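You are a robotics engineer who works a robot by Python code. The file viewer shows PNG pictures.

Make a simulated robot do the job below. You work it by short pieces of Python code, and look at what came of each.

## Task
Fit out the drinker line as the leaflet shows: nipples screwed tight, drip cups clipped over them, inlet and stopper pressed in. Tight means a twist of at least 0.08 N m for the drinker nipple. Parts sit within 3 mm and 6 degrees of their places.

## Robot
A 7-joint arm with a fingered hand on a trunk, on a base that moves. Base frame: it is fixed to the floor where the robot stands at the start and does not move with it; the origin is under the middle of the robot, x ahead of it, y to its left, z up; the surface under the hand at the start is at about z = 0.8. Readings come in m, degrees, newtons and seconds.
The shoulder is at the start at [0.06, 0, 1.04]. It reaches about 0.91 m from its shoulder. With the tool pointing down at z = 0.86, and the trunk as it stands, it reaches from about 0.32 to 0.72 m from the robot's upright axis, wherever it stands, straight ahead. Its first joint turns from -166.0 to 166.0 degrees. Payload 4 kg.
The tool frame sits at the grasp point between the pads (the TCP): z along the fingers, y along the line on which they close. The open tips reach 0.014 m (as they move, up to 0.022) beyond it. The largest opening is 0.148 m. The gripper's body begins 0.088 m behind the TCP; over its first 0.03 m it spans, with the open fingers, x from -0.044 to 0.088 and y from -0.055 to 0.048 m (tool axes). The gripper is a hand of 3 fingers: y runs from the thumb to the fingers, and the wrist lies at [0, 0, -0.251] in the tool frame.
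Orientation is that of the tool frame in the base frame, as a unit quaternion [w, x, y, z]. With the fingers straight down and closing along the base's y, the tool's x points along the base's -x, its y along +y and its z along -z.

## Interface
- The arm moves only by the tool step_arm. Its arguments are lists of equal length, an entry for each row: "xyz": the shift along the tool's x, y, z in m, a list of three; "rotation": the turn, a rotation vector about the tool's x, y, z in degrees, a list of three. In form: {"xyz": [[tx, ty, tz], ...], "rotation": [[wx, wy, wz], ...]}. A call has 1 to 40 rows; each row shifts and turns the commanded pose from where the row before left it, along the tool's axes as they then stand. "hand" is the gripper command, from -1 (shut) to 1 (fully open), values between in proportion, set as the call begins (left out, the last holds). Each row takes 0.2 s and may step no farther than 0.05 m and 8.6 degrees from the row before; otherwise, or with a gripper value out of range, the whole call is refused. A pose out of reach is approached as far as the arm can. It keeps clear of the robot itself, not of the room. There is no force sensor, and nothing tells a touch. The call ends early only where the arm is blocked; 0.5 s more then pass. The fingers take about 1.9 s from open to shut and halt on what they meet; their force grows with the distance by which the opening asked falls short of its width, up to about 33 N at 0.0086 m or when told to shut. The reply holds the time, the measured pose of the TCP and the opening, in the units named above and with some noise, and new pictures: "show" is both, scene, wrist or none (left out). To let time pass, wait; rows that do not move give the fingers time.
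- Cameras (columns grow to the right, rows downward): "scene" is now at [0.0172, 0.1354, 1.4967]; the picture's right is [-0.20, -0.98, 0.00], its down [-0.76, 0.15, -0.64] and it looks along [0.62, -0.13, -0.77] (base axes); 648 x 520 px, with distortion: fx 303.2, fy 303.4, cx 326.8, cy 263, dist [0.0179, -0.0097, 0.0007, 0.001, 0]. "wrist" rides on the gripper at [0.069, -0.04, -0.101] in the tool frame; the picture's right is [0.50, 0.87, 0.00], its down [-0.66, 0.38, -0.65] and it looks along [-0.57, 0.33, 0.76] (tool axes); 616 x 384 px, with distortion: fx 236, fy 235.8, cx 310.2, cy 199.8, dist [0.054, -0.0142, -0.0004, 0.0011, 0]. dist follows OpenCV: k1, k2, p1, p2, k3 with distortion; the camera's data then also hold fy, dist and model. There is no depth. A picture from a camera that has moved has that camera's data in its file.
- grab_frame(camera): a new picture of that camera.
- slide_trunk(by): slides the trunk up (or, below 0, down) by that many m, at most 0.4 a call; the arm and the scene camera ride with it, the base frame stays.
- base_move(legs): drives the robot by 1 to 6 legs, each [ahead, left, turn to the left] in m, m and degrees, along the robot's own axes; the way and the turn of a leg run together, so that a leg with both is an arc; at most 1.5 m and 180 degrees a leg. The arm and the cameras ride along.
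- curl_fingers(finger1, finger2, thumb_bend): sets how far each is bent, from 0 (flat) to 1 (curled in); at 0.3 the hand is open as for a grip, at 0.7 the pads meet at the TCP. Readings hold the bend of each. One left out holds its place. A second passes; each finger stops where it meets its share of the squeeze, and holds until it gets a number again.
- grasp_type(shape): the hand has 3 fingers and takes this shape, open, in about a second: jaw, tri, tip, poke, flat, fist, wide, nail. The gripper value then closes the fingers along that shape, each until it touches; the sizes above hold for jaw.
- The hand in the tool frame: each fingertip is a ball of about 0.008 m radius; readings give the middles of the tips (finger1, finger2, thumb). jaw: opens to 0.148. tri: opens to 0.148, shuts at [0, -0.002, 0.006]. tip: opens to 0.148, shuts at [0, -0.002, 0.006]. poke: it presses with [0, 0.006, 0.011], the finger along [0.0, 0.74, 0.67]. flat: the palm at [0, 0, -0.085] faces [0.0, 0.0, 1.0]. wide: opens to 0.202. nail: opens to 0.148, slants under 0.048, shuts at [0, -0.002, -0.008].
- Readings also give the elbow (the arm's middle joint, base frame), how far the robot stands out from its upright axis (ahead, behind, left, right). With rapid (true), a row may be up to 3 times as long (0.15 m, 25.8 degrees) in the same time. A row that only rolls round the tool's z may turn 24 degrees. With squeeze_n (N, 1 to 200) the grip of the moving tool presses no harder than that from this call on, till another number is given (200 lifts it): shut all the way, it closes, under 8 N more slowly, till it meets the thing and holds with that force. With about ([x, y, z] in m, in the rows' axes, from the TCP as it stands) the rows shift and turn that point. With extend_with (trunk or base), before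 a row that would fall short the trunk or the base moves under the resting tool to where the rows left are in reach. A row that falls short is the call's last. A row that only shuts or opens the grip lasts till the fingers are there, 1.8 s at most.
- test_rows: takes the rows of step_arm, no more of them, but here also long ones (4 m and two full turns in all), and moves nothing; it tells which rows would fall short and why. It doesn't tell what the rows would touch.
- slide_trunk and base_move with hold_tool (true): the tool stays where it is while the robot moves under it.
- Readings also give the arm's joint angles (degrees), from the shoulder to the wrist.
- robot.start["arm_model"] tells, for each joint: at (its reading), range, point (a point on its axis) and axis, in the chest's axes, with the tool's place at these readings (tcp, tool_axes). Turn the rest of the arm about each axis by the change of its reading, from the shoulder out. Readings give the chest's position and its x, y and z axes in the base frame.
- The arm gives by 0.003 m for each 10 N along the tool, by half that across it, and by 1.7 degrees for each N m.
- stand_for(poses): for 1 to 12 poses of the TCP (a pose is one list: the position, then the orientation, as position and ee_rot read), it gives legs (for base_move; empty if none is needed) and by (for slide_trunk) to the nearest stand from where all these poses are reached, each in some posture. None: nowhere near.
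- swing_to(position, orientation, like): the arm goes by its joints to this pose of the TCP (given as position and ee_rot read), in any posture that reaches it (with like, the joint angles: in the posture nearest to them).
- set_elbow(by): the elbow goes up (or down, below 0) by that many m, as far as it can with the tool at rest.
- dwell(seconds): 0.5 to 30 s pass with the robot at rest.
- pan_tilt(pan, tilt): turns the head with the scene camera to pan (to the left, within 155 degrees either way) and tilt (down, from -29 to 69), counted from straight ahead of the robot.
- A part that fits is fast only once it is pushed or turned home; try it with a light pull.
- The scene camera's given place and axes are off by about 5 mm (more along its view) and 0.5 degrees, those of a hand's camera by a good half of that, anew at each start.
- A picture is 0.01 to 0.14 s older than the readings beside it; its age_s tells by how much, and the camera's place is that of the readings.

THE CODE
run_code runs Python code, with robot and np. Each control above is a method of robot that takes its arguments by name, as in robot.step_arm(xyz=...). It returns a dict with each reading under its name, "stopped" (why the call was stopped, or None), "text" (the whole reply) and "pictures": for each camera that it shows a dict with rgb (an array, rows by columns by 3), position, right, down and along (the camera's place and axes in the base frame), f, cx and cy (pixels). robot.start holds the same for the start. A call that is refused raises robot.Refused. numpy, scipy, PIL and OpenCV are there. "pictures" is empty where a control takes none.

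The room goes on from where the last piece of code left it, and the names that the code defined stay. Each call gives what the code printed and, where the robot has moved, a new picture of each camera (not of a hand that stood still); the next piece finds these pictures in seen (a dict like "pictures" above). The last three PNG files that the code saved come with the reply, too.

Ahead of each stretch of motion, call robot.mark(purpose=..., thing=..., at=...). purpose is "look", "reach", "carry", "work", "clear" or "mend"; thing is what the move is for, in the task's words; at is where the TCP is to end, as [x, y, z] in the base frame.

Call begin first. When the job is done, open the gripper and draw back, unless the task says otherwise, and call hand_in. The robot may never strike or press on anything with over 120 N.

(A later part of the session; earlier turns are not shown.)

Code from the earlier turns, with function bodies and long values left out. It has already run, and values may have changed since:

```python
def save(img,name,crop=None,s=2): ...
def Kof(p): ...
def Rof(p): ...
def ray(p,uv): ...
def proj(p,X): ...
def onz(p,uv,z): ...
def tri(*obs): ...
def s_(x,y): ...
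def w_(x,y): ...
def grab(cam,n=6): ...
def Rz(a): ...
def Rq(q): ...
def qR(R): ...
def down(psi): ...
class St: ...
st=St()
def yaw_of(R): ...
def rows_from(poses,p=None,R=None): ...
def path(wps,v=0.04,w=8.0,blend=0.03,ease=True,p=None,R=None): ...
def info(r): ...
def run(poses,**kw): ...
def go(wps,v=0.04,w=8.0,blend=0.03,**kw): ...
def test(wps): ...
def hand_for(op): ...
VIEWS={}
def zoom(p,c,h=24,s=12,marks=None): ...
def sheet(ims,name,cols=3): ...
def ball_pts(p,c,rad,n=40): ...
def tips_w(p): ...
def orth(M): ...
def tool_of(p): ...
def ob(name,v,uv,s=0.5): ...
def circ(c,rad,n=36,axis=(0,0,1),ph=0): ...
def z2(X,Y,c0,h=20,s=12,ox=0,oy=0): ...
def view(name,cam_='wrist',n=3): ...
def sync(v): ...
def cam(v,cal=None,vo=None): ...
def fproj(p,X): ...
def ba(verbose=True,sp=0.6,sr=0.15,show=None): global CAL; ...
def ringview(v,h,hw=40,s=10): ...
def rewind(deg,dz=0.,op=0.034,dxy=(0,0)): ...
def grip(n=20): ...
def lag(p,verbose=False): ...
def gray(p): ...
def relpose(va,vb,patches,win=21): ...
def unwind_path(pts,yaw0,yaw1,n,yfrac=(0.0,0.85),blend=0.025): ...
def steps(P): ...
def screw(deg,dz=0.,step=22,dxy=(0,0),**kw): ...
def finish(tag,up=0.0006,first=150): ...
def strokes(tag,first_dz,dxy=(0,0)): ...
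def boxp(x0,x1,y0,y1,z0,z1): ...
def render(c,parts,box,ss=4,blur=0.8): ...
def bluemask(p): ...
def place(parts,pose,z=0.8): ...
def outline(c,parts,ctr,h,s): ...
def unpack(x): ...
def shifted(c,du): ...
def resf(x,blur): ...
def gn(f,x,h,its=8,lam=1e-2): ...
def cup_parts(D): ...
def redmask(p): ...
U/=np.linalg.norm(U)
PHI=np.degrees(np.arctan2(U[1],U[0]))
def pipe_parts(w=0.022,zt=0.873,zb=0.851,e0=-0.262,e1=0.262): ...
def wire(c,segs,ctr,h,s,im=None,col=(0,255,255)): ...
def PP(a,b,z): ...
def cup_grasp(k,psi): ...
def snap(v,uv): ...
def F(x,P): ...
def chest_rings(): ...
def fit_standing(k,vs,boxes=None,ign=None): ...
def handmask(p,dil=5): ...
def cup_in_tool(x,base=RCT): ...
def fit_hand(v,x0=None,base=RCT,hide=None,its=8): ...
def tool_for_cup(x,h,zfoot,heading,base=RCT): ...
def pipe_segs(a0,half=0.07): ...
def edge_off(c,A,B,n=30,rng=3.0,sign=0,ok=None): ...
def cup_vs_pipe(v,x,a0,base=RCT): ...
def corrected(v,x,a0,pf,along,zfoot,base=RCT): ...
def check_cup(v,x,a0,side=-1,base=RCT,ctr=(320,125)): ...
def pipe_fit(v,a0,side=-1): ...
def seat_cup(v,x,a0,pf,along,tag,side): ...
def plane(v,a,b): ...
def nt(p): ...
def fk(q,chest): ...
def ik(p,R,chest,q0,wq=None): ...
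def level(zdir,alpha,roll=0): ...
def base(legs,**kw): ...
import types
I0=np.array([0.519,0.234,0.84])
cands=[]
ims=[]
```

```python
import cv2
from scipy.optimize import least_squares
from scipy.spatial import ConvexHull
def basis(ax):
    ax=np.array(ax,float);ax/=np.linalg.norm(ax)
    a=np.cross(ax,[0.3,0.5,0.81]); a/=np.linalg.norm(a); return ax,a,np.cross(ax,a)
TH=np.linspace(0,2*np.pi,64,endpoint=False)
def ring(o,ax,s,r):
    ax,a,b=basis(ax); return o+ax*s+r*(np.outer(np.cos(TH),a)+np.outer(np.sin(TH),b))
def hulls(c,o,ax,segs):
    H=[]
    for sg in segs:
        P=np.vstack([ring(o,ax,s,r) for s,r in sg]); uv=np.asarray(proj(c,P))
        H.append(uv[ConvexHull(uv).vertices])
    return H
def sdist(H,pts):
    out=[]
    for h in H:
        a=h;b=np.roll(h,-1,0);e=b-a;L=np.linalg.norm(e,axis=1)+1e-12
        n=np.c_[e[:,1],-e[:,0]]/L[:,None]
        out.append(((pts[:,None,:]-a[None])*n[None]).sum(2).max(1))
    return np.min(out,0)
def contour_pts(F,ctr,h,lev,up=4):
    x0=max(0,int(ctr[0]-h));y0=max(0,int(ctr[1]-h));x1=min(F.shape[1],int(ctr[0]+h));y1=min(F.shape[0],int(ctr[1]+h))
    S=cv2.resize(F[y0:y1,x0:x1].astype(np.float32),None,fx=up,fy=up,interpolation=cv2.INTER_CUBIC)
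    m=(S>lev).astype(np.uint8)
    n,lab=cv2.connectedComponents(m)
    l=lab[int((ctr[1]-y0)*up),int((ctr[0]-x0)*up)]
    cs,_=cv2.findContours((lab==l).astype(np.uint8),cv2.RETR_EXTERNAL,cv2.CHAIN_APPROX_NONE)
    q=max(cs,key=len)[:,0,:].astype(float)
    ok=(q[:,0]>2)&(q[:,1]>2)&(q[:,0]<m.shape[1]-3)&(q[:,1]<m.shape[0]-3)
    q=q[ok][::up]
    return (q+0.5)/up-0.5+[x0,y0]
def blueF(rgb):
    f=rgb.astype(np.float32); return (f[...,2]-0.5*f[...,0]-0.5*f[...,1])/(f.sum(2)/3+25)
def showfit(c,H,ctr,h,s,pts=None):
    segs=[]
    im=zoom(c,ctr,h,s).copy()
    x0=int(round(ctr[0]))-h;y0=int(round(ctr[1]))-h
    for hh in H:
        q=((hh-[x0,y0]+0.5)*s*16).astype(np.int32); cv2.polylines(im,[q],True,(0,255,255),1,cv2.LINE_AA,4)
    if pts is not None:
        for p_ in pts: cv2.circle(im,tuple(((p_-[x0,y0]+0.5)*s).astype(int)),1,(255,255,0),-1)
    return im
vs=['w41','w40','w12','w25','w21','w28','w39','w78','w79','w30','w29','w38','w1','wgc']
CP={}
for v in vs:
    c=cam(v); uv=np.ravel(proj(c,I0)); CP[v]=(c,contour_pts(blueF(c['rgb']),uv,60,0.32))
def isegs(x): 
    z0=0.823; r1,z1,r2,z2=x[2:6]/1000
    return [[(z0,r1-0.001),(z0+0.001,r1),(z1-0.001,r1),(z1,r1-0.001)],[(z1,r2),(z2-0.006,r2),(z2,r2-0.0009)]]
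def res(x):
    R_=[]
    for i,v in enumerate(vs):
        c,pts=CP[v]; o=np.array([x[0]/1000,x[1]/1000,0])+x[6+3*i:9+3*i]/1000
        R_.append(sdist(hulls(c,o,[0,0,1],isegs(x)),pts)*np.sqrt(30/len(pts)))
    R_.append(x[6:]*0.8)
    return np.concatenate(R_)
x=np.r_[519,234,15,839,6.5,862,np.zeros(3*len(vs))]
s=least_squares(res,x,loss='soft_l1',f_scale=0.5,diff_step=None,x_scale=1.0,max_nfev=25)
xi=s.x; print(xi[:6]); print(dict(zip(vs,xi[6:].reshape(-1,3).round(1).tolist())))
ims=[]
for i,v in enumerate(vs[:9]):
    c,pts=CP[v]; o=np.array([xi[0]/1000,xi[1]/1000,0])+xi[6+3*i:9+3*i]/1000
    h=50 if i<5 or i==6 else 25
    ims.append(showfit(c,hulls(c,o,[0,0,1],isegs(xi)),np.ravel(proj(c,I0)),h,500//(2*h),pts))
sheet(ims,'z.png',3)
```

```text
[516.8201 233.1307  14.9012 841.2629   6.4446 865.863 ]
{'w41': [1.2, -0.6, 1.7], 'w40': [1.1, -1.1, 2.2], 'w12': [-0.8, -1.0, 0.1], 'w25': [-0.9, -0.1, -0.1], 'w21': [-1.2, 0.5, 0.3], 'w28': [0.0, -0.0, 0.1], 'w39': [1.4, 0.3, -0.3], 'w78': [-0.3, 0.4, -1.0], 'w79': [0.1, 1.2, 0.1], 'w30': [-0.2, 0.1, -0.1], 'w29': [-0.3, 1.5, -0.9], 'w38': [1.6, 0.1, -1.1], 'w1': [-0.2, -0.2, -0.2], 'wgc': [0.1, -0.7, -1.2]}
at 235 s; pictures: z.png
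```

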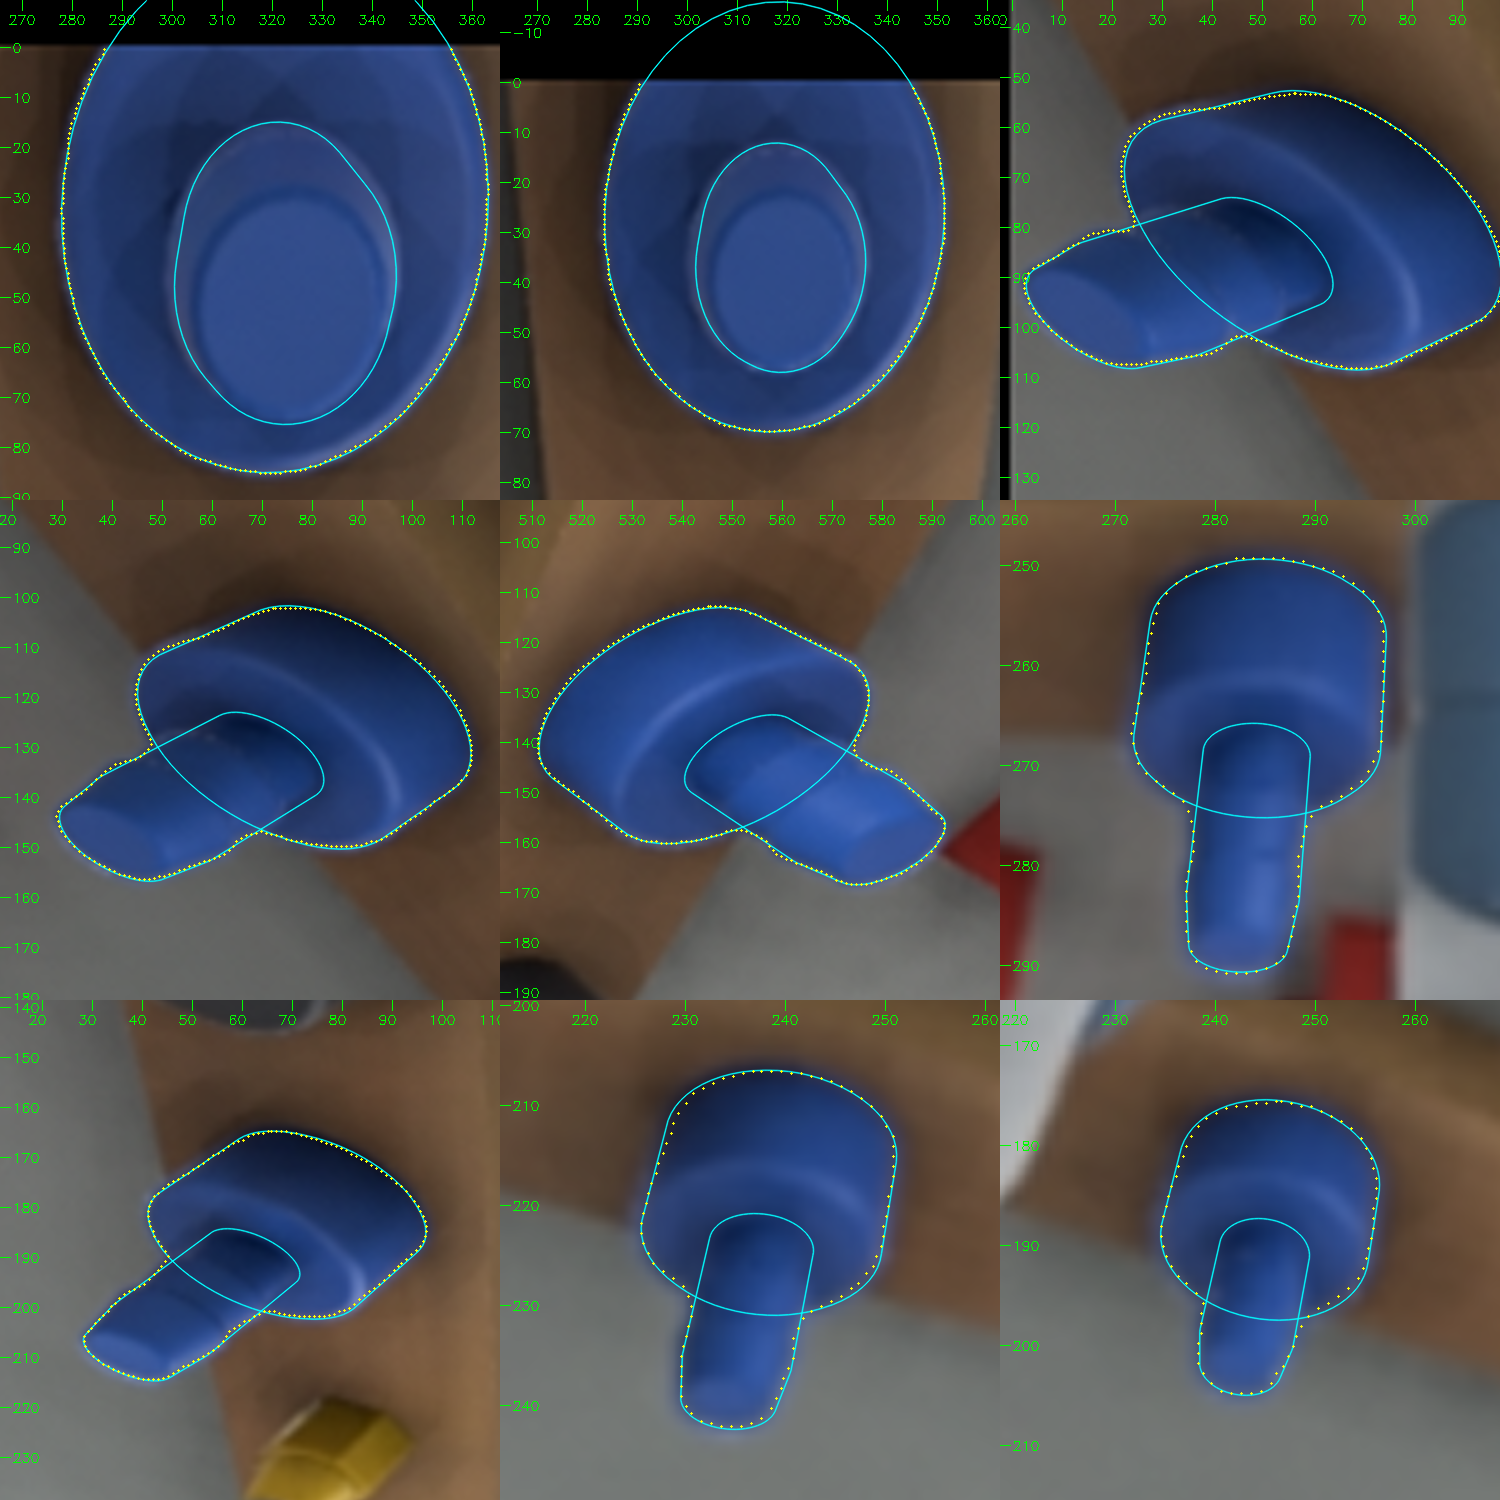

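```python
def listviews(X,maxd=0.45):
    out=[]
    for v in VIEWS:
        if not v.startswith('w'): continue
        c=cam(v); d=X-c['position']; z=d@c['along']; n=np.linalg.norm(d)
        if z/n<0.5 or n>maxd: continue
        uv=np.ravel(proj(c,X))
        if 15<uv[0]<600 and 15<uv[1]<370:
            u,vv=int(uv[0]),int(uv[1]); px=c['rgb'][vv-3:vv+4,u-3:u+4].reshape(-1,3).mean(0)
            out.append((v,n,np.degrees(np.arcsin(-d[2]/n)),np.degrees(np.arctan2(d[1],d[0])),uv.round(),px.round()))
    return sorted(out,key=lambda x:x[1])
SL=PP(0.29,0,0.862); print(SL)
for x in listviews(SL): print(x[0],'%.3f el %.0f az %.0f'%x[1:4],x[4],x[5])
```

```text
[0.3069 0.3088 0.862 ]
w23 0.199 el 45 az 147 [127. 145.] [160. 161. 158.]
w28 0.208 el 43 az 78 [491. 164.] [217. 219. 220.]
w9 0.211 el 44 az 78 [487. 160.] [208. 209. 210.]
w18 0.223 el 39 az 137 [184. 213.] [89. 91. 89.]
w15 0.225 el 40 az 136 [184. 211.] [87. 88. 87.]
w10 0.226 el 40 az 137 [184. 211.] [83. 84. 83.]
w11 0.226 el 40 az 137 [185. 210.] [82. 83. 82.]
w24 0.228 el 38 az 133 [203. 229.] [86. 88. 87.]
w34 0.229 el 29 az 170 [593. 211.] [150. 150. 147.]
w27 0.233 el 37 az 93 [412. 236.] [49. 67. 85.]
w8 0.244 el 37 az 125 [245. 244.] [188. 189. 187.]
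w7 0.246 el 38 az 125 [247. 241.] [186. 188. 186.]
w25 0.246 el 35 az 109 [326. 260.] [ 77.  94. 115.]
w26 0.247 el 35 az 109 [326. 261.] [ 82. 101. 124.]
w19 0.247 el 35 az 113 [305. 258.] [60. 72. 84.]
w16 0.248 el 36 az 113 [306. 258.] [54. 67. 80.]
w41 0.249 el 19 az 159 [566. 301.] [154. 155. 153.]
w42 0.249 el 19 az 158 [566. 301.] [159. 160. 158.]
w13 0.250 el 36 az 113 [306. 257.] [58. 73. 91.]
w12 0.250 el 36 az 113 [305. 256.] [66. 77. 88.]
w40 0.260 el 25 az 158 [533. 266.] [150. 151. 148.]
w2 0.265 el 40 az -172 [522. 162.] [ 46.  69. 120.]
w6 0.269 el 44 az 125 [254. 215.] [201. 205. 207.]
w78 0.275 el 42 az 90 [423. 184.] [215. 215. 215.]
wgb 0.275 el 41 az 90 [427. 183.] [51. 63. 82.]
wgc 0.277 el 41 az 90 [427. 184.] [50. 62. 80.]
wga 0.287 el 44 az 90 [418. 174.] [55. 69. 87.]
w77 0.294 el 46 az 90 [421. 169.] [59. 75. 94.]
w76 0.302 el 46 az 91 [414. 162.] [57. 75. 94.]
w1 0.307 el 58 az 107 [438. 102.] [187. 188. 190.]
w79 0.321 el 50 az 90 [403. 149.] [55. 75. 94.]
wbo2 0.389 el 21 az 104 [430. 319.] [50. 64. 79.]
wco 0.390 el 21 az 105 [432. 318.] [53. 70. 86.]
wbo1 0.390 el 21 az 104 [428. 315.] [49. 62. 76.]
wbs1 0.390 el 21 az 117 [214. 322.] [48. 63. 78.]
wbs2 0.390 el 21 az 117 [216. 323.] [47. 61. 76.]
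wbo0 0.392 el 22 az 104 [430. 314.] [51. 66. 82.]
wbs0 0.392 el 21 az 117 [217. 320.] [47. 62. 77.]
w39 0.392 el 22 az 117 [216. 317.] [50. 65. 81.]
w38 0.399 el 22 az 113 [287. 327.] [132. 132. 129.]
wfb 0.403 el 28 az 100 [525. 239.] [153. 154. 152.]
wfc 0.405 el 28 az 100 [523. 239.] [167. 168. 166.]
w70 0.405 el 28 az 100 [523. 238.] [157. 161. 166.]
w0 0.407 el 52 az 91 [479. 112.] [ 87.  95. 104.]
wfa 0.413 el 30 az 100 [513. 228.] [210. 214. 216.]
w69 0.417 el 31 az 100 [511. 223.] [232. 236. 240.]
w37 0.418 el 27 az 113 [289. 299.] [144. 144. 142.]
w68 0.421 el 32 az 100 [510. 221.] [235. 239. 243.]
at 235 s; pictures: none, as the robot has not moved
```

```python
ims=[]
for v in ['w23','w28','w9','w34','w8','w41','w40','w2','w6']:
    c=cam(v); uv=np.ravel(proj(c,PP(0.28,0,0.862)))
    ims.append(zoom(c,uv,50,5))
sheet(ims,'z.png',3)
```

```text
at 235 s; pictures: z.png
```

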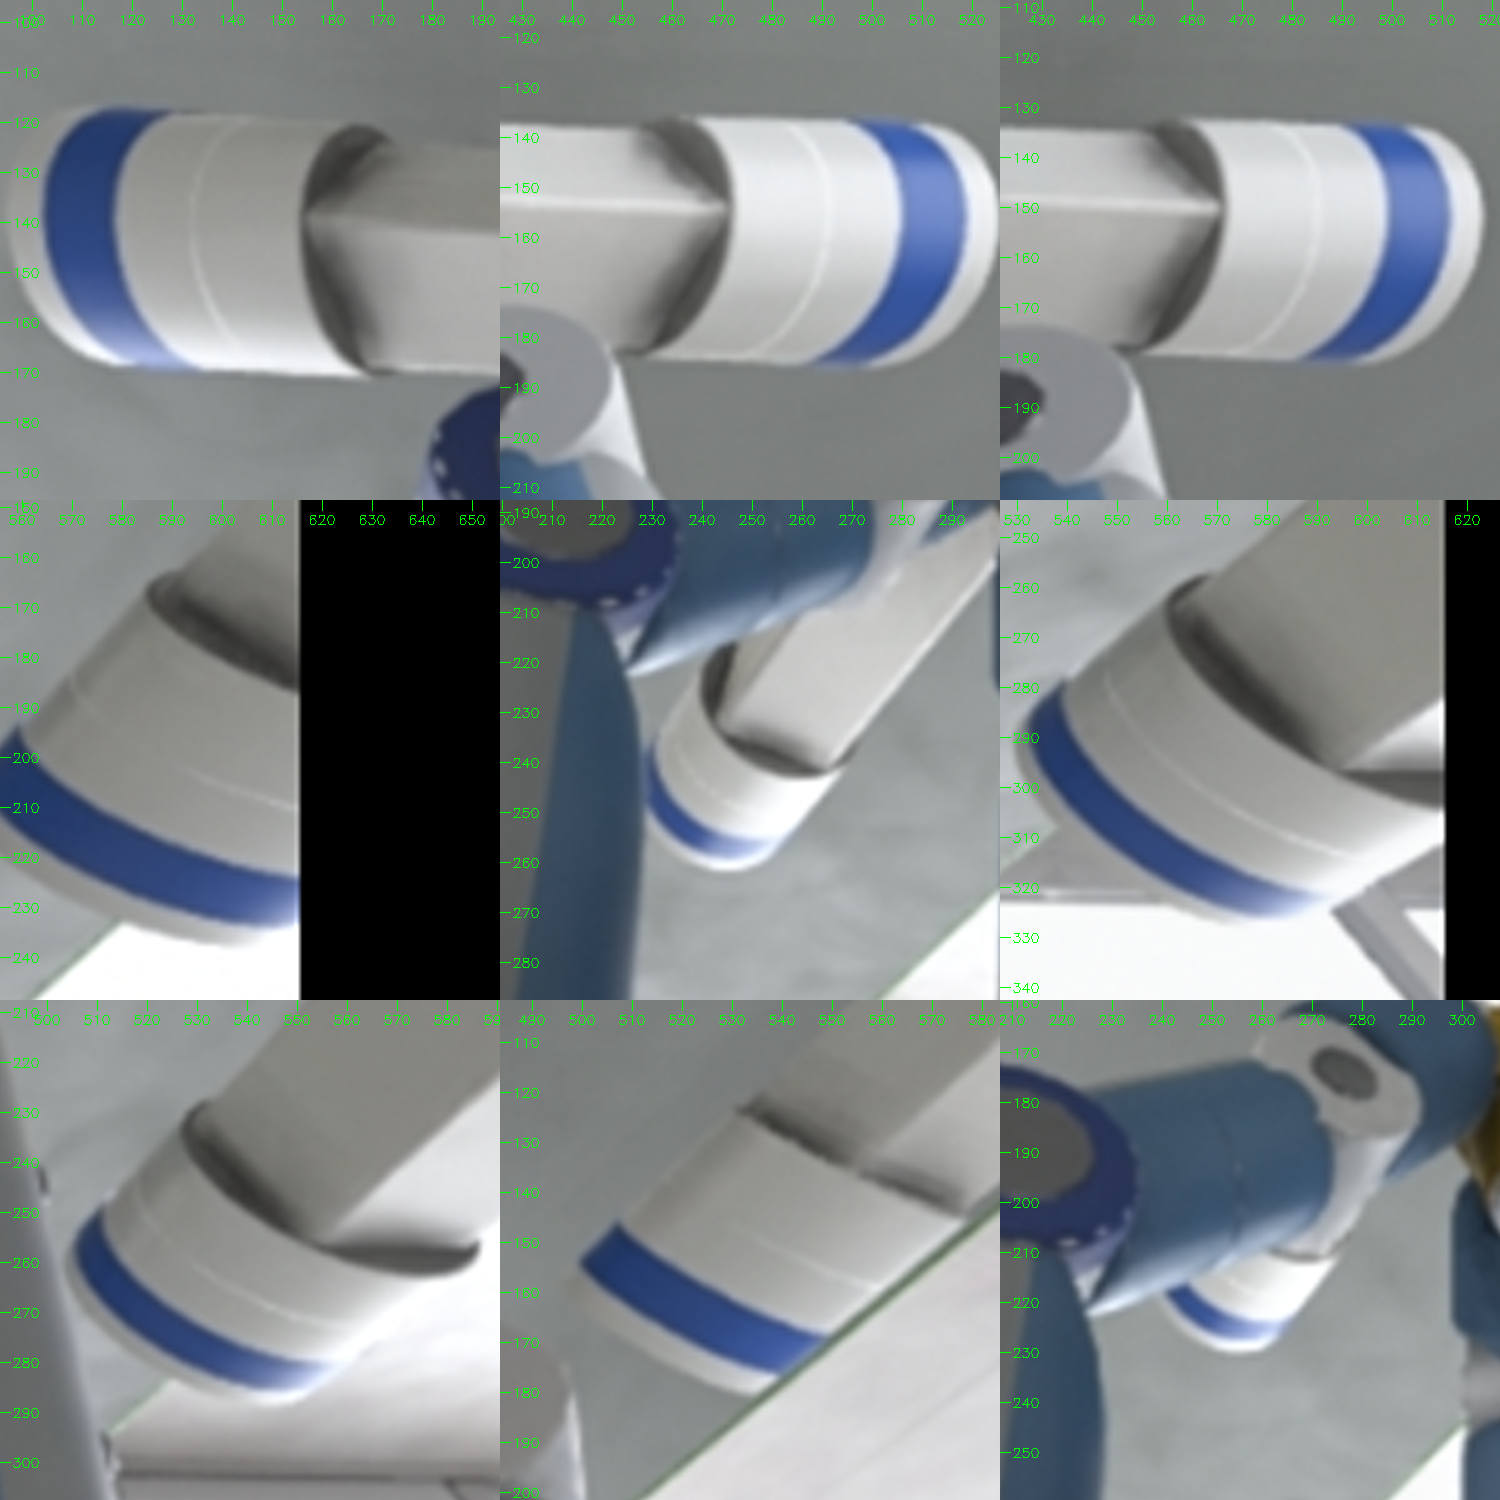

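```python
def vis_arc(c,o,ax,s,r,n=40,frac=1.0):
    ax=np.array(ax,float)/np.linalg.norm(ax); d=c['position']-o; d=d-ax*(d@ax); L=np.linalg.norm(d); a=d/L; b=np.cross(ax,a)
    t=np.linspace(-1,1,n)*np.arccos(min(1,r/L))*frac
    return o+ax*s+r*(np.outer(np.cos(t),a)+np.outer(np.sin(t),b))
def polydist(poly,pts):
    a=poly;b=np.roll(poly,-1,0);e=b-a
    t=np.clip(((pts[:,None]-a[None])*e[None]).sum(2)/((e*e).sum(1)+1e-12),0,1)
    d=np.linalg.norm(pts[:,None]-(a[None]+t[...,None]*e[None]),axis=2).min(1)
    P=poly.astype(np.float32)
    sg=np.array([-1 if cv2.pointPolygonTest(P,(float(p[0]),float(p[1])),False)>0 else 1 for p in pts])
    return d*sg
def bandpoly(c,o,ax,s0,s1,r):
    return np.asarray(proj(c,np.vstack([vis_arc(c,o,ax,s0,r),vis_arc(c,o,ax,s1,r)[::-1]])))
def blueG(rgb):
    f=rgb.astype(np.float32); return f[...,2]-f[...,0]
Uv=np.r_[U[:2],0.]
seeds={'w23':(110,140),'w28':(512,155),'w9':(505,151),'w8':(238,254),'w41':(550,310),'w40':(520,274),'w2':(520,168)}
BP={}
for v,sd in seeds.items():
    c=cam(v); BP[v]=(c,contour_pts(blueG(c['rgb']),sd,60,36))
def resb(x):
    R_=[]
    for i,(v,(c,pts)) in enumerate(BP.items()):
        o=PP(0,x[0]/1000,x[1]/1000)+x[5+3*i:8+3*i]/1000
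        R_.append(polydist(bandpoly(c,o,Uv,x[2]/1000,x[3]/1000,x[4]/1000),pts)*np.sqrt(30/len(pts)))
    R_.append(x[5:]*0.8); return np.concatenate(R_)
x=np.r_[0,862,288,296,17,np.zeros(3*len(BP))]
s=least_squares(resb,x,loss='soft_l1',f_scale=0.5,diff_step=None,max_nfev=30); xb=s.x
print(xb[:5],xb[5:].reshape(-1,3).round(1))
ims=[]
for i,(v,(c,pts)) in enumerate(BP.items()):
    o=PP(0,xb[0]/1000,xb[1]/1000)+xb[5+3*i:8+3*i]/1000
    H=[bandpoly(c,o,Uv,xb[2]/1000,xb[3]/1000,xb[4]/1000),bandpoly(c,o,Uv,xb[3]/1000+0.004,xb[3]/1000+0.004,xb[4]/1000),bandpoly(c,o,Uv,xb[3]/1000-0.017,xb[3]/1000-0.030,xb[4]/1000)]
    ims.append(showfit(c,H,np.ravel(proj(c,PP(0.285,0,0.862))),42,7,pts))
sheet(ims[:6],'z.png',3)
```

```text
[  0.7787 861.6702 284.7014 292.3085  16.0442] [[   0.6    0.5   -0.3]
 [  -1.1   -0.3    0.6]
 [  -0.7   -0.5    0.1]
 [  84.8 -139.9  123.7]
 [  -0.1    1.    -0.9]
 [  -0.     4.3   -0. ]
 [   0.1   -0.3   -0.4]]
at 235 s; pictures: z.png
```

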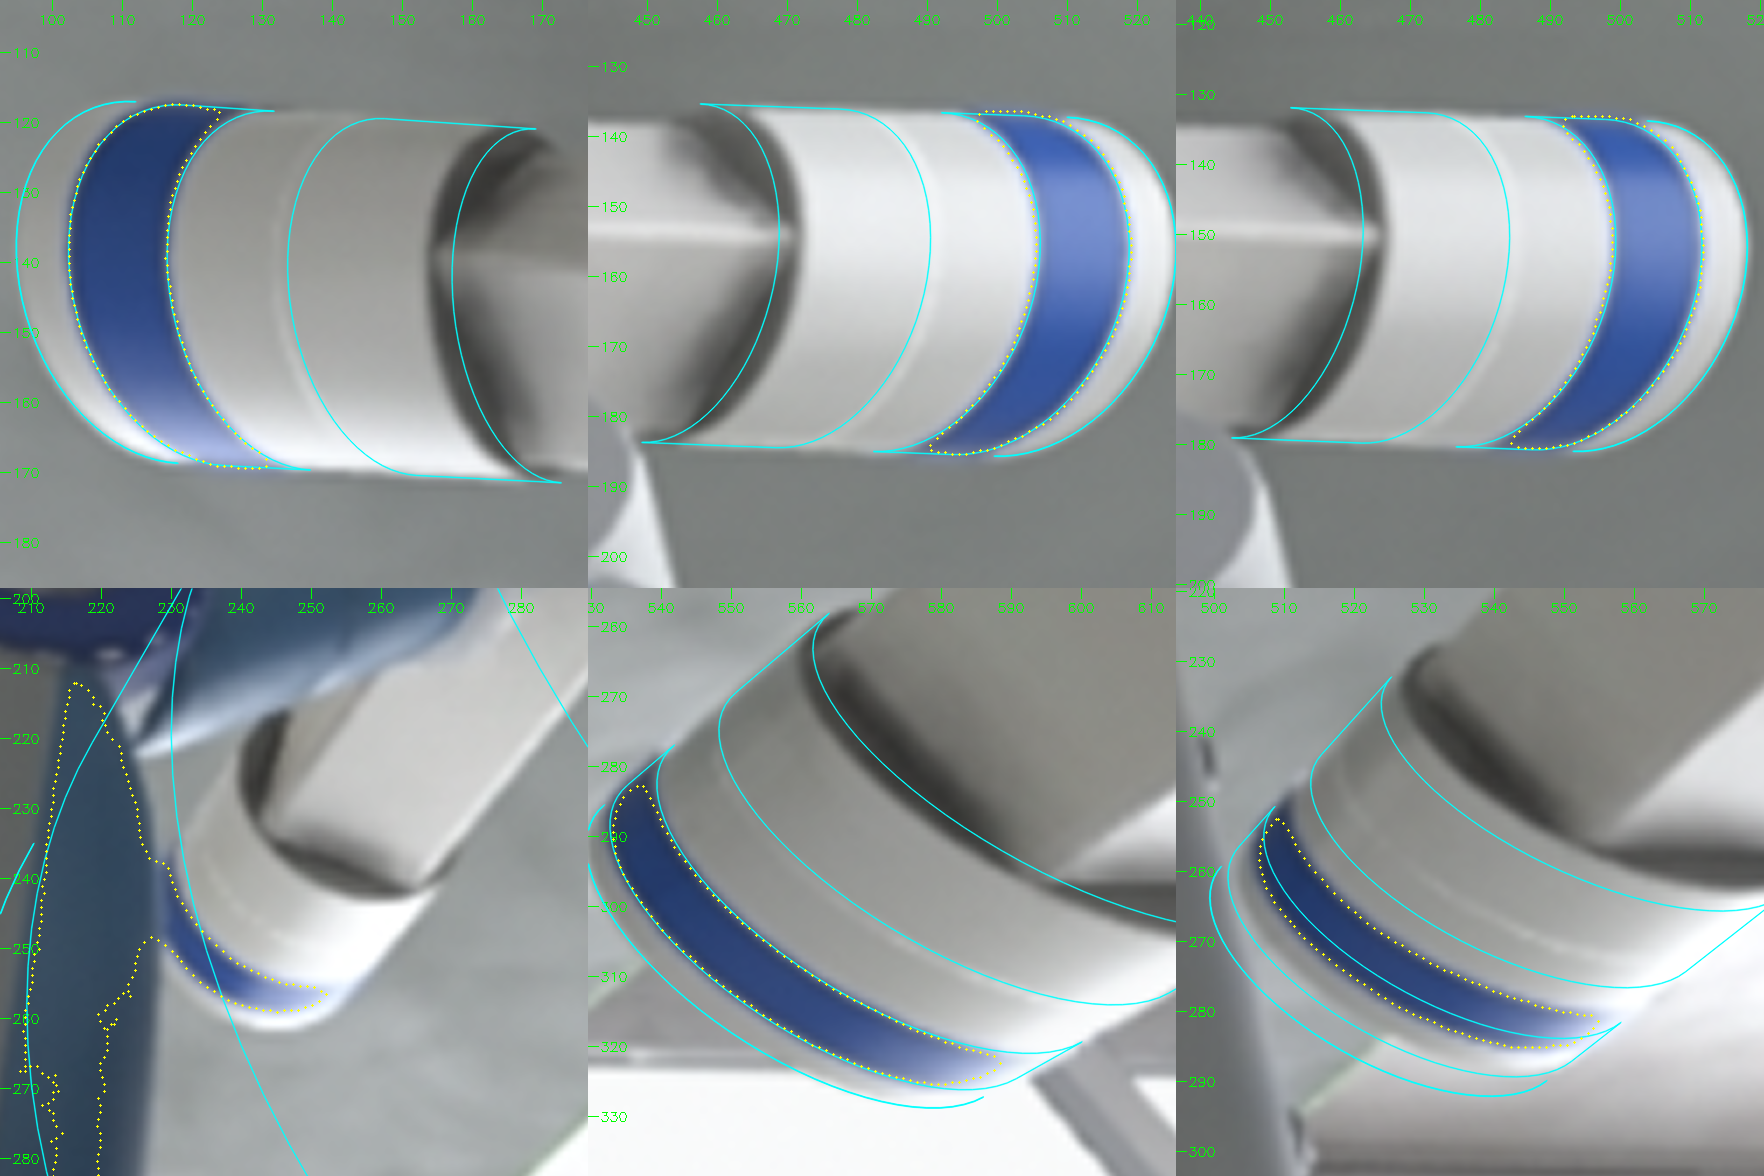

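```python
r=st.last
print([k for k in r.keys()]); print(r['text'][:1500])
print(level(-Uv,6)); print(st.R)
AL=6.0
from scipy.spatial.transform import Rotation as Rot
def Rx(a): return Rot.from_euler('x',a,degrees=True).as_matrix()
Rpick=down(PHI-90)@Rx(-AL); print(Rpick, Rpick.T@[0,0,-1]); 
Rins=level(-Uv,AL); print(Rins.T@(-Uv))
```

```text
['stopped', 'text', 'clock', 'position', 'ee_rot', 'opening', 'shape', 'bend', 'fingertips', 'joint angles', 'elbow', "joints allow a turn about the tool's z of", 'trunk travel left (down, up)', 'robot x, y, heading', 'stands out', 'chest position', 'chest axes', 'head pan, tilt', 'pictures']
clock: 234.8
position: [0.3556, 0.1769, 1.0095]
ee_rot: [0.0, -0.179, 0.983, 0.04]
opening: 0.0835
shape: jaw
bend: [0.48, 0.47, 0.48]
fingertips: [[0.0427, 0.0247, 0.0058], [-0.0443, 0.0256, 0.0057], [0.0, -0.05, 0.0054]]
joint angles: [24.6, 14.5, 30.5, 124.8, -3.8, 43.2, -102.9]
elbow: [0.1161, 0.1094, 1.4724]
joints allow a turn about the tool's z of: [290.0, -120.0]
trunk travel left (down, up): [-0.588, 0.002]
robot x, y, heading: [-0.0584, 0.1378, 0.1]
stands out: [0.469, 0.332, 0.324, 0.296]
chest position: [-0.0545, 0.1405, 1.1519]
chest axes: [[1.0, -0.0015, -0.0001], [0.0015, 1.0, -0.0001], [0.0001, 0.0001, 1.0]]
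head pan, tilt: [-11.5, 50.5]
[[-0.934  -0.0373  0.3552]
 [-0.3572  0.0976 -0.9289]
 [-0.     -0.9945 -0.1045]]
[[-0.9364 -0.3506 -0.0125]
 [-0.3504  0.9329  0.0834]
 [-0.0176  0.0825 -0.9964]]
[[-0.934  -0.3552 -0.0373]
 [-0.3572  0.9289  0.0976]
 [ 0.      0.1045 -0.9945]] [ 0.     -0.1045  0.9945]
[ 0.     -0.1045  0.9945]
at 235 s; pictures: none, as the robot has not moved
```

```python
IN=np.array([0.5168,0.2332,0.823])   # centre of the collar's underside
HB=0.0125   # ball plane above the collar's underside
def pick_tcp(O,R,hb=HB): return O+np.array([0,0,hb])-R[:,2]*0.006
pg=pick_tcp(IN,Rpick); print(pg)
ML=PP(0.2963,0.0008,0.8617)
def ins_tcp(M,out,R,gap,hb=HB): return M+out*(gap+hb)-R[:,2]*0.006
pi_=ins_tcp(ML,Uv,Rins,0.036); print(pi_)
def Rmid(f): return Rpick@Rx(90*f*np.sign(Rot.from_matrix(Rpick.T@Rins).as_rotvec()[0]))
print(Rot.from_matrix(Rpick.T@Rins).as_rotvec(degrees=True))
wps=[(np.array([0.45,0.21,0.995]),Rpick),(pg+[0,0,0.05],Rpick),(pg,Rpick),(pg+[0,0,0.05],Rpick),(PP(0.27,-0.135,0.925),Rmid(0.4)),(PP(0.365,-0.04,0.895),Rmid(0.85)),(pi_+Uv*0.012,Rins),(pi_,Rins),(ins_tcp(ML,Uv,Rins,-0.006),Rins)]
print(test(wps))
chest=np.array(st.last['chest position']); q=np.array(st.last['joint angles'],float)
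for p_,R_ in wps:
    o=ik(p_,R_,chest,q); print(o); q=np.array(o[0] if isinstance(o,tuple) else o)
```

```text
[0.517  0.2326 0.8415]
[0.2845 0.3652 0.8623]
[90. -0. -0.]
every row is in reach
fingertips at the last pose, as now bent (base frame): [[0.26, 0.311, 0.837], [0.341, 0.341, 0.837], [0.303, 0.318, 0.911]]
{'stopped': None, 'text': 'every row is in reach\nfingertips at the last pose, as now bent (base frame): [[0.26, 0.311, 0.837], [0.341, 0.341, 0.837], [0.303, 0.318, 0.911]]', 'every row is in reach': '', 'fingertips at the last pose, as now bent (base frame)': [[0.26, 0.311, 0.837], [0.341, 0.341, 0.837], [0.303, 0.318, 0.911]], 'pictures': {}}
(array([ 23.0178,  33.074 ,  37.5521, 103.6822, -17.4122,  51.5117, -89.7794]), np.float64(7.661348150485673e-05))
(array([ 14.2525,  53.1994,  32.7503,  88.0568, -26.9899,  48.4371, -84.8429]), np.float64(0.00016756422419421792))
(array([ 13.199 ,  58.9535,  31.1363,  87.0796, -30.3113,  44.0659, -83.3058]), np.float64(0.00014659231845330623))
(array([ 15.0779,  53.6368,  34.0934,  88.0569, -28.4548,  48.8201, -83.8711]), np.float64(0.00015706478334081365))
(array([-36.1095,  45.023 ,   3.9287,  94.6118, -37.9436,  57.255 , -46.0508]), np.float64(0.00013656659881877977))
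(array([-77.1324,  71.3333, -19.5136,  79.8155, -28.3022,  85.2347, -32.2368]), np.float64(0.0004888767666227744))
(array([-83.3918,  84.059 , -22.6316,  74.6869, -24.8493,  93.0115, -29.5939]), np.float64(0.0006407590259207251))
(array([-83.2728,  83.4592, -23.1025,  77.241 , -25.0517,  90.9222, -29.231 ]), np.float64(0.0005844920566969295))
(array([-81.2769,  81.3691, -23.0035,  85.1942, -27.7384,  84.5755, -26.7134]), np.float64(0.0004721388189878275))
at 235 s; pictures: scene, wrist
```

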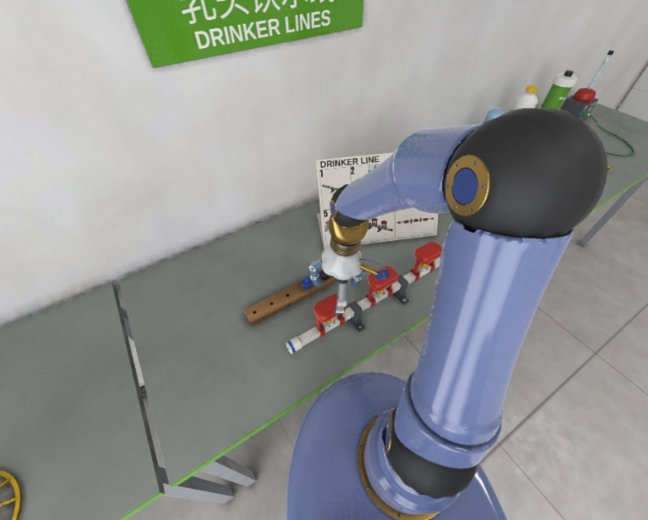

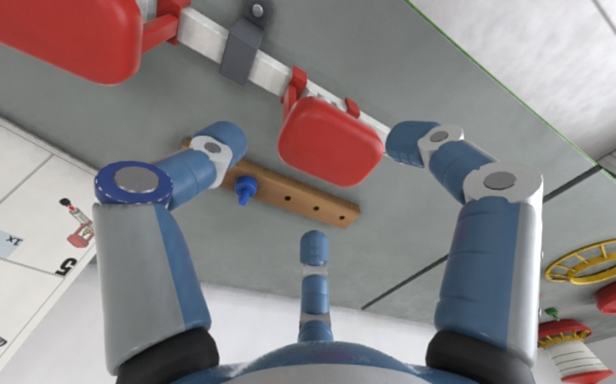

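```python
robot.mark(purpose='reach',thing='inlet',at=pg.round(4).tolist())
go([(np.array([0.445,0.207,0.995]),Rpick),(pg+[-0.004,-0.002,0.075],Rpick),(pg+[0,0,0.022],Rpick)],v=0.03,hand=hand_for(0.046))
view('w80')
ISEG=[[(0,0.0139),(0.001,0.0149),(0.0172,0.0149),(0.0182,0.0139)],[(0.0182,0.00644),(0.0369,0.00644),(0.0429,0.0055)]]
c=cam('w80'); H=hulls(c,IN,[0,0,1],ISEG)
save(showfit(c,H,np.ravel(proj(c,IN+[0,0,0.018])),70,7),'z.png',None,1)
```

```text
t=237.1 p=[0.5165 0.2332 0.8624] d=[-0.5  0.6 -1.1] yaw=20.5 er=[-0.3   0.02 -0.39] op=0.0463 j=[6.7, 53.9, 21.7, 87.6, -17.4, 43.6, -91.0] stop=None
w80 tcp [0.5159 0.2335 0.8636] d [-1.09  0.92  0.18] yaw 20.65 er [-0.39  0.1  -0.28]
at 237 s; pictures: scene, wrist, z.png
```

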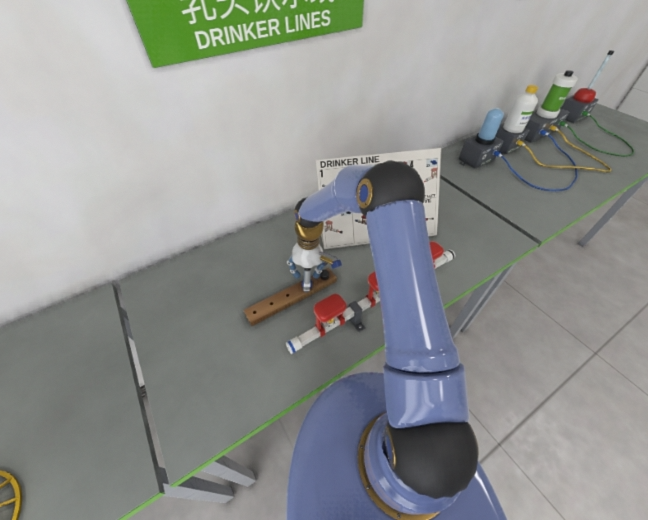

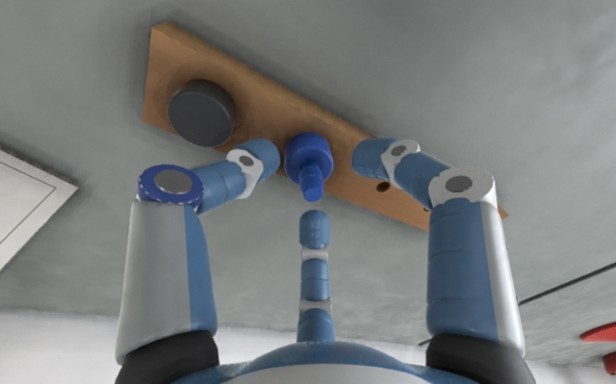

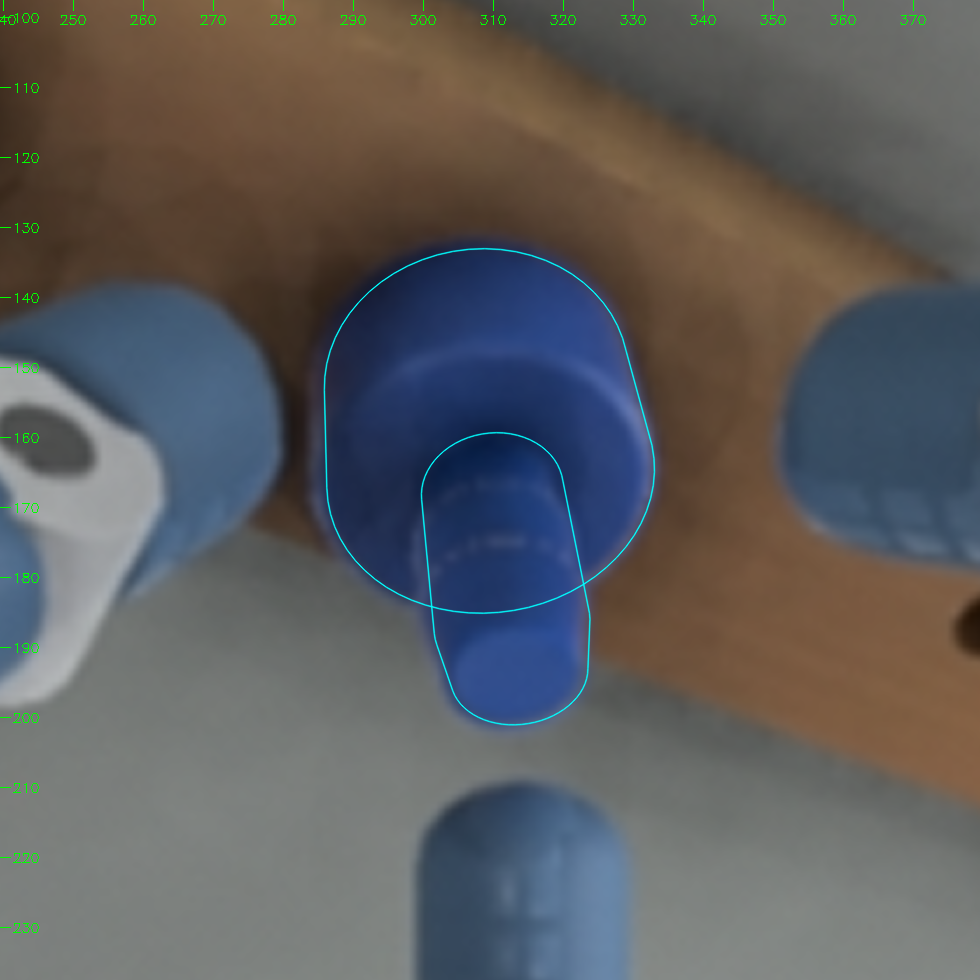

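```python
c=cam('w80'); F=blueF(c['rgb']); print(F[160,305],F[160,282],F[160,270],F[140,310],F[128,310],F[200,330],F[192,313])
def purF(rgb):
    f=rgb.astype(np.float32); return (f[...,2]-f[...,1])/(f.sum(2)/3+25)
G=purF(c['rgb']); print(G[160,305],G[160,282],G[160,270],G[140,310],G[128,310],G[200,330],G[192,313])
pts=contour_pts(F,(309,160),60,0.25)
pts=pts[pts[:,0]>282.5]
def f(x):
    return np.r_[sdist(hulls(c,IN+x[:3]/1000,[0,0,1],ISEG),pts)-x[3],x[2]*1.0]
s=least_squares(f,np.zeros(4),loss='soft_l1',f_scale=0.5); print(s.x,np.std(s.fun))
save(showfit(c,hulls(c,IN+s.x[:3]/1000,[0,0,1],ISEG),(309,160),50,9,pts),'z.png',None,1)
dI=s.x[:3]/1000
```

```text
0.7177033 -0.11111111 0.33333334 0.6593407 -0.29400003 -0.012711864 0.67741936
0.57416266 -0.037037037 0.23015873 0.53846157 -0.18 -0.025423728 0.5542522
[-0.4372 -1.2758  1.568   0.0946] 0.3597827917548522
at 237 s; pictures: z.png
```

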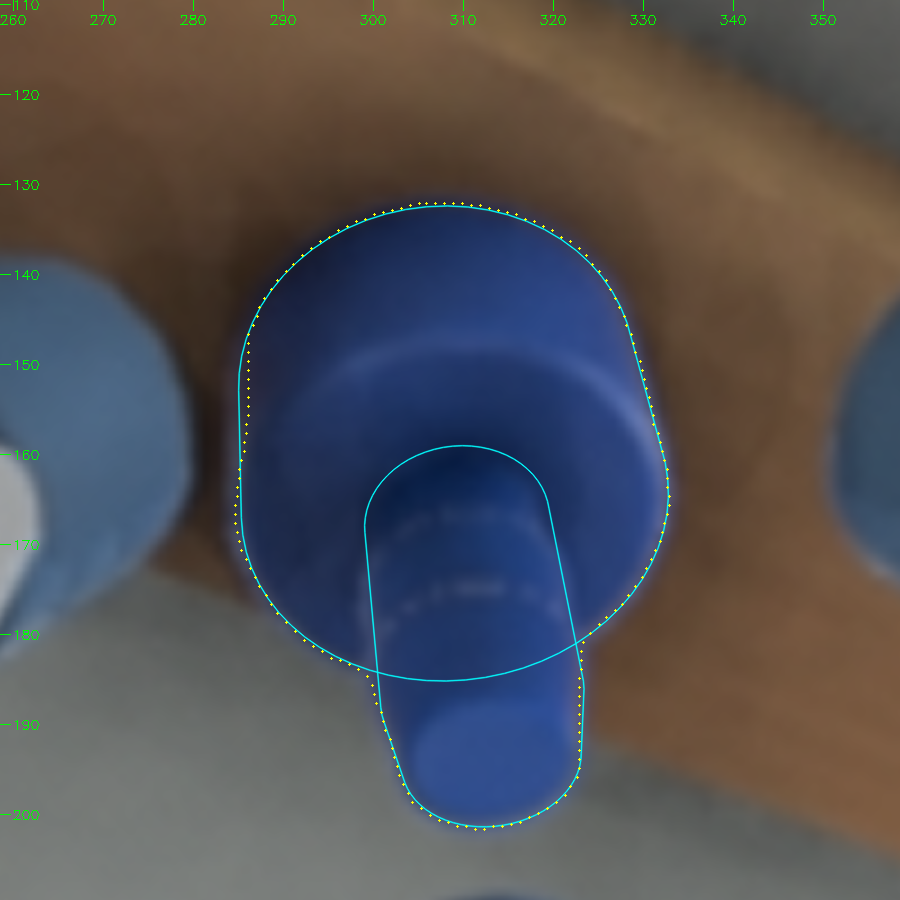

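```python
pg=pick_tcp(IN,Rpick,0.0135)+np.array([0.0004,-0.0015,0.0])
go([(pg,Rpick)],v=0.012)
view('w81')
run([(pg,Rpick)],hand=-1)
view('w82'); print(st.last['fingertips'],st.last['bend'])
ims=[]
for v in ['w81','w82']:
    c=cam(v); ims.append(showfit(c,hulls(c,IN+[-0.0003,-0.001,0.0007],[0,0,1],ISEG),(312,175),70,6))
sheet(ims,'z.png',2)
```

```text
t=238.0 p=[0.5153 0.2311 0.8414] d=[-2.1 -0.  -1.1] yaw=20.5 er=[-0.3   0.02 -0.39] op=0.0463 j=[6.4, 56.2, 21.0, 87.1, -18.1, 41.6, -90.9] stop=None
w81 tcp [0.5166 0.2322 0.8432] d [-0.85  1.12  0.7 ] yaw 20.60 er [-0.49  0.05 -0.33]
t=239.3 p=[0.5151 0.2312 0.8416] d=[-2.3  0.1 -0.9] yaw=20.5 er=[-0.28 -0.09 -0.4 ] op=0.0252 j=[6.4, 56.1, 21.0, 87.2, -18.1, 41.5, -90.9] stop=None
w82 tcp [0.5164 0.2322 0.8433] d [-1.02  1.12  0.81] yaw 20.59 er [-0.48  0.04 -0.34]
[[0.0156, 0.0094, 0.0048], [-0.019, 0.0101, 0.0062], [-0.0003, -0.0199, 0.0066]] [0.64, 0.63, 0.63]
at 239 s; pictures: scene, wrist, z.png
```

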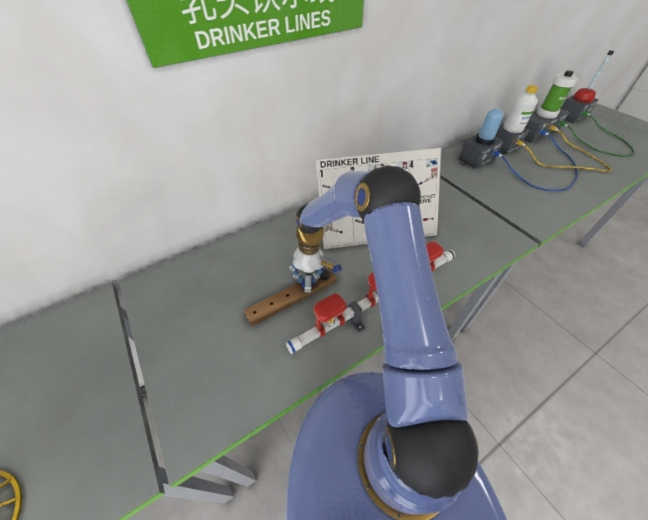

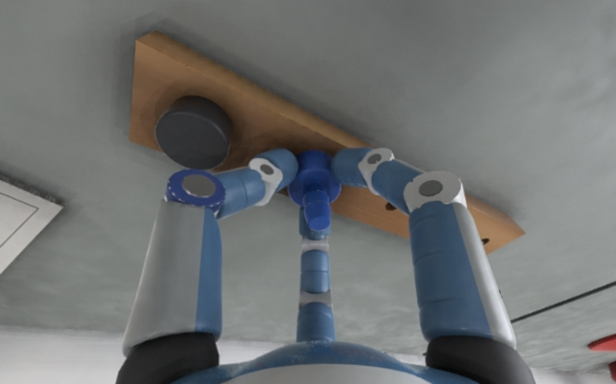

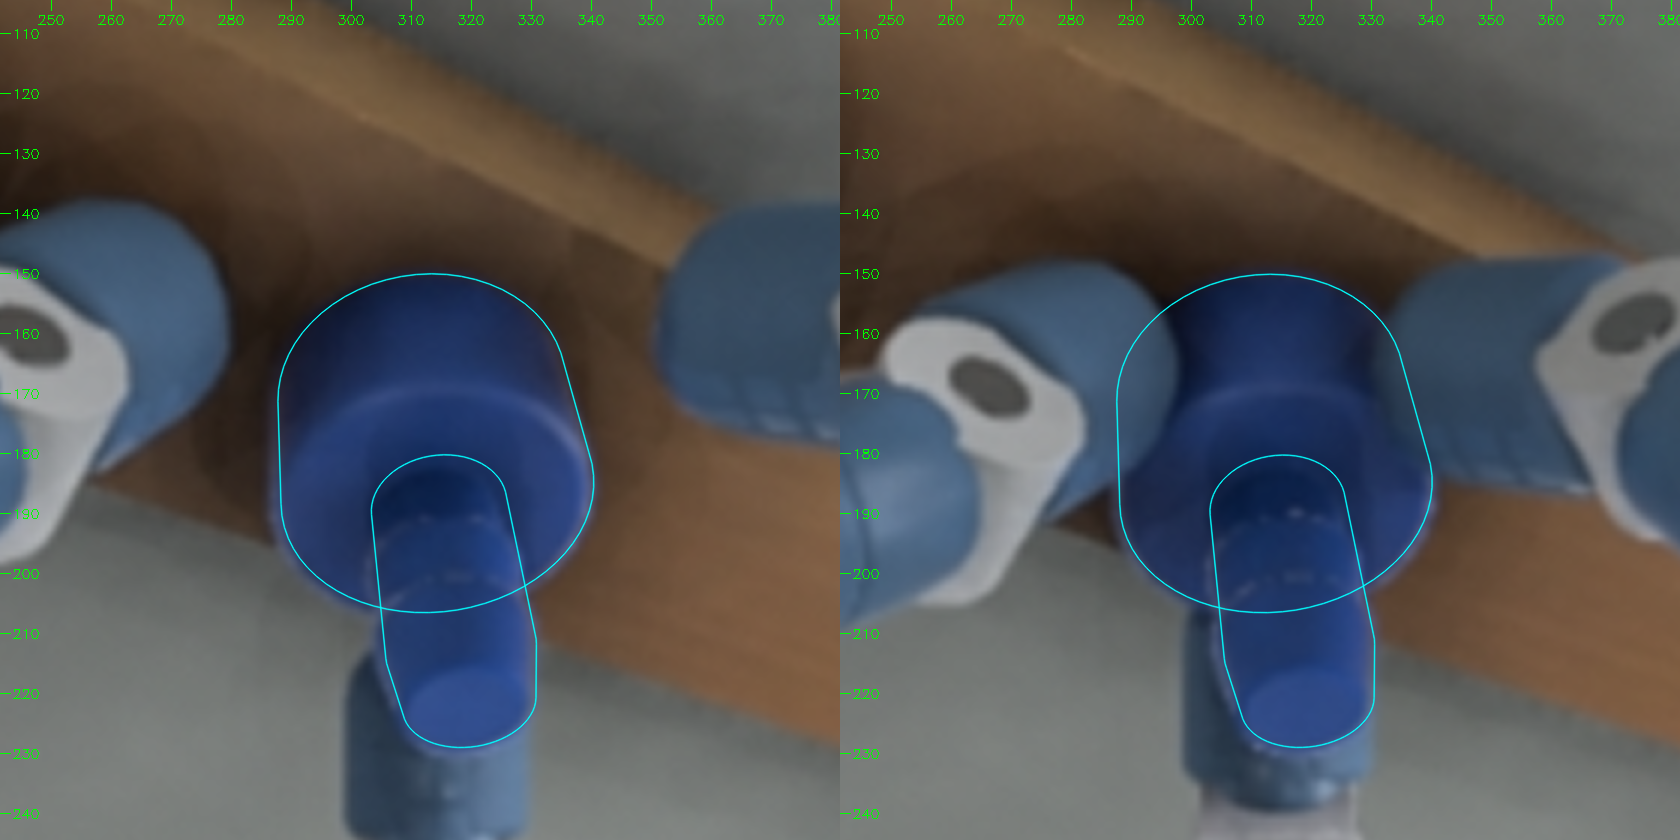

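```python
robot.mark(purpose='carry',thing='inlet',at=ins_tcp(ML,Uv,Rins,0.0,0.0135).round(4).tolist())
go([(pg+[0,0,0.045],Rpick)],v=0.012)
view('w83'); print(st.last['fingertips'],st.last['bend'])
ims=[zoom(cam(v),(312,175),70,6) for v in ['w82','w83']]
sheet(ims,'z.png',2)
```

```text
t=240.7 p=[0.5156 0.2333 0.8869] d=[-1.8  2.2 -0.6] yaw=20.5 er=[-0.52 -0.02 -0.39] op=0.0254 j=[7.6, 51.0, 22.7, 88.2, -16.8, 45.8, -91.2] stop=None
w83 tcp [0.515  0.2328 0.8879] d [-2.38  1.64  0.42] yaw 20.47 er [-0.35 -0.02 -0.45]
[[0.0156, 0.0094, 0.0048], [-0.019, 0.0101, 0.0062], [0.0, -0.0193, 0.0052]] [0.65, 0.63, 0.63]
at 241 s; pictures: scene, wrist, z.png
```

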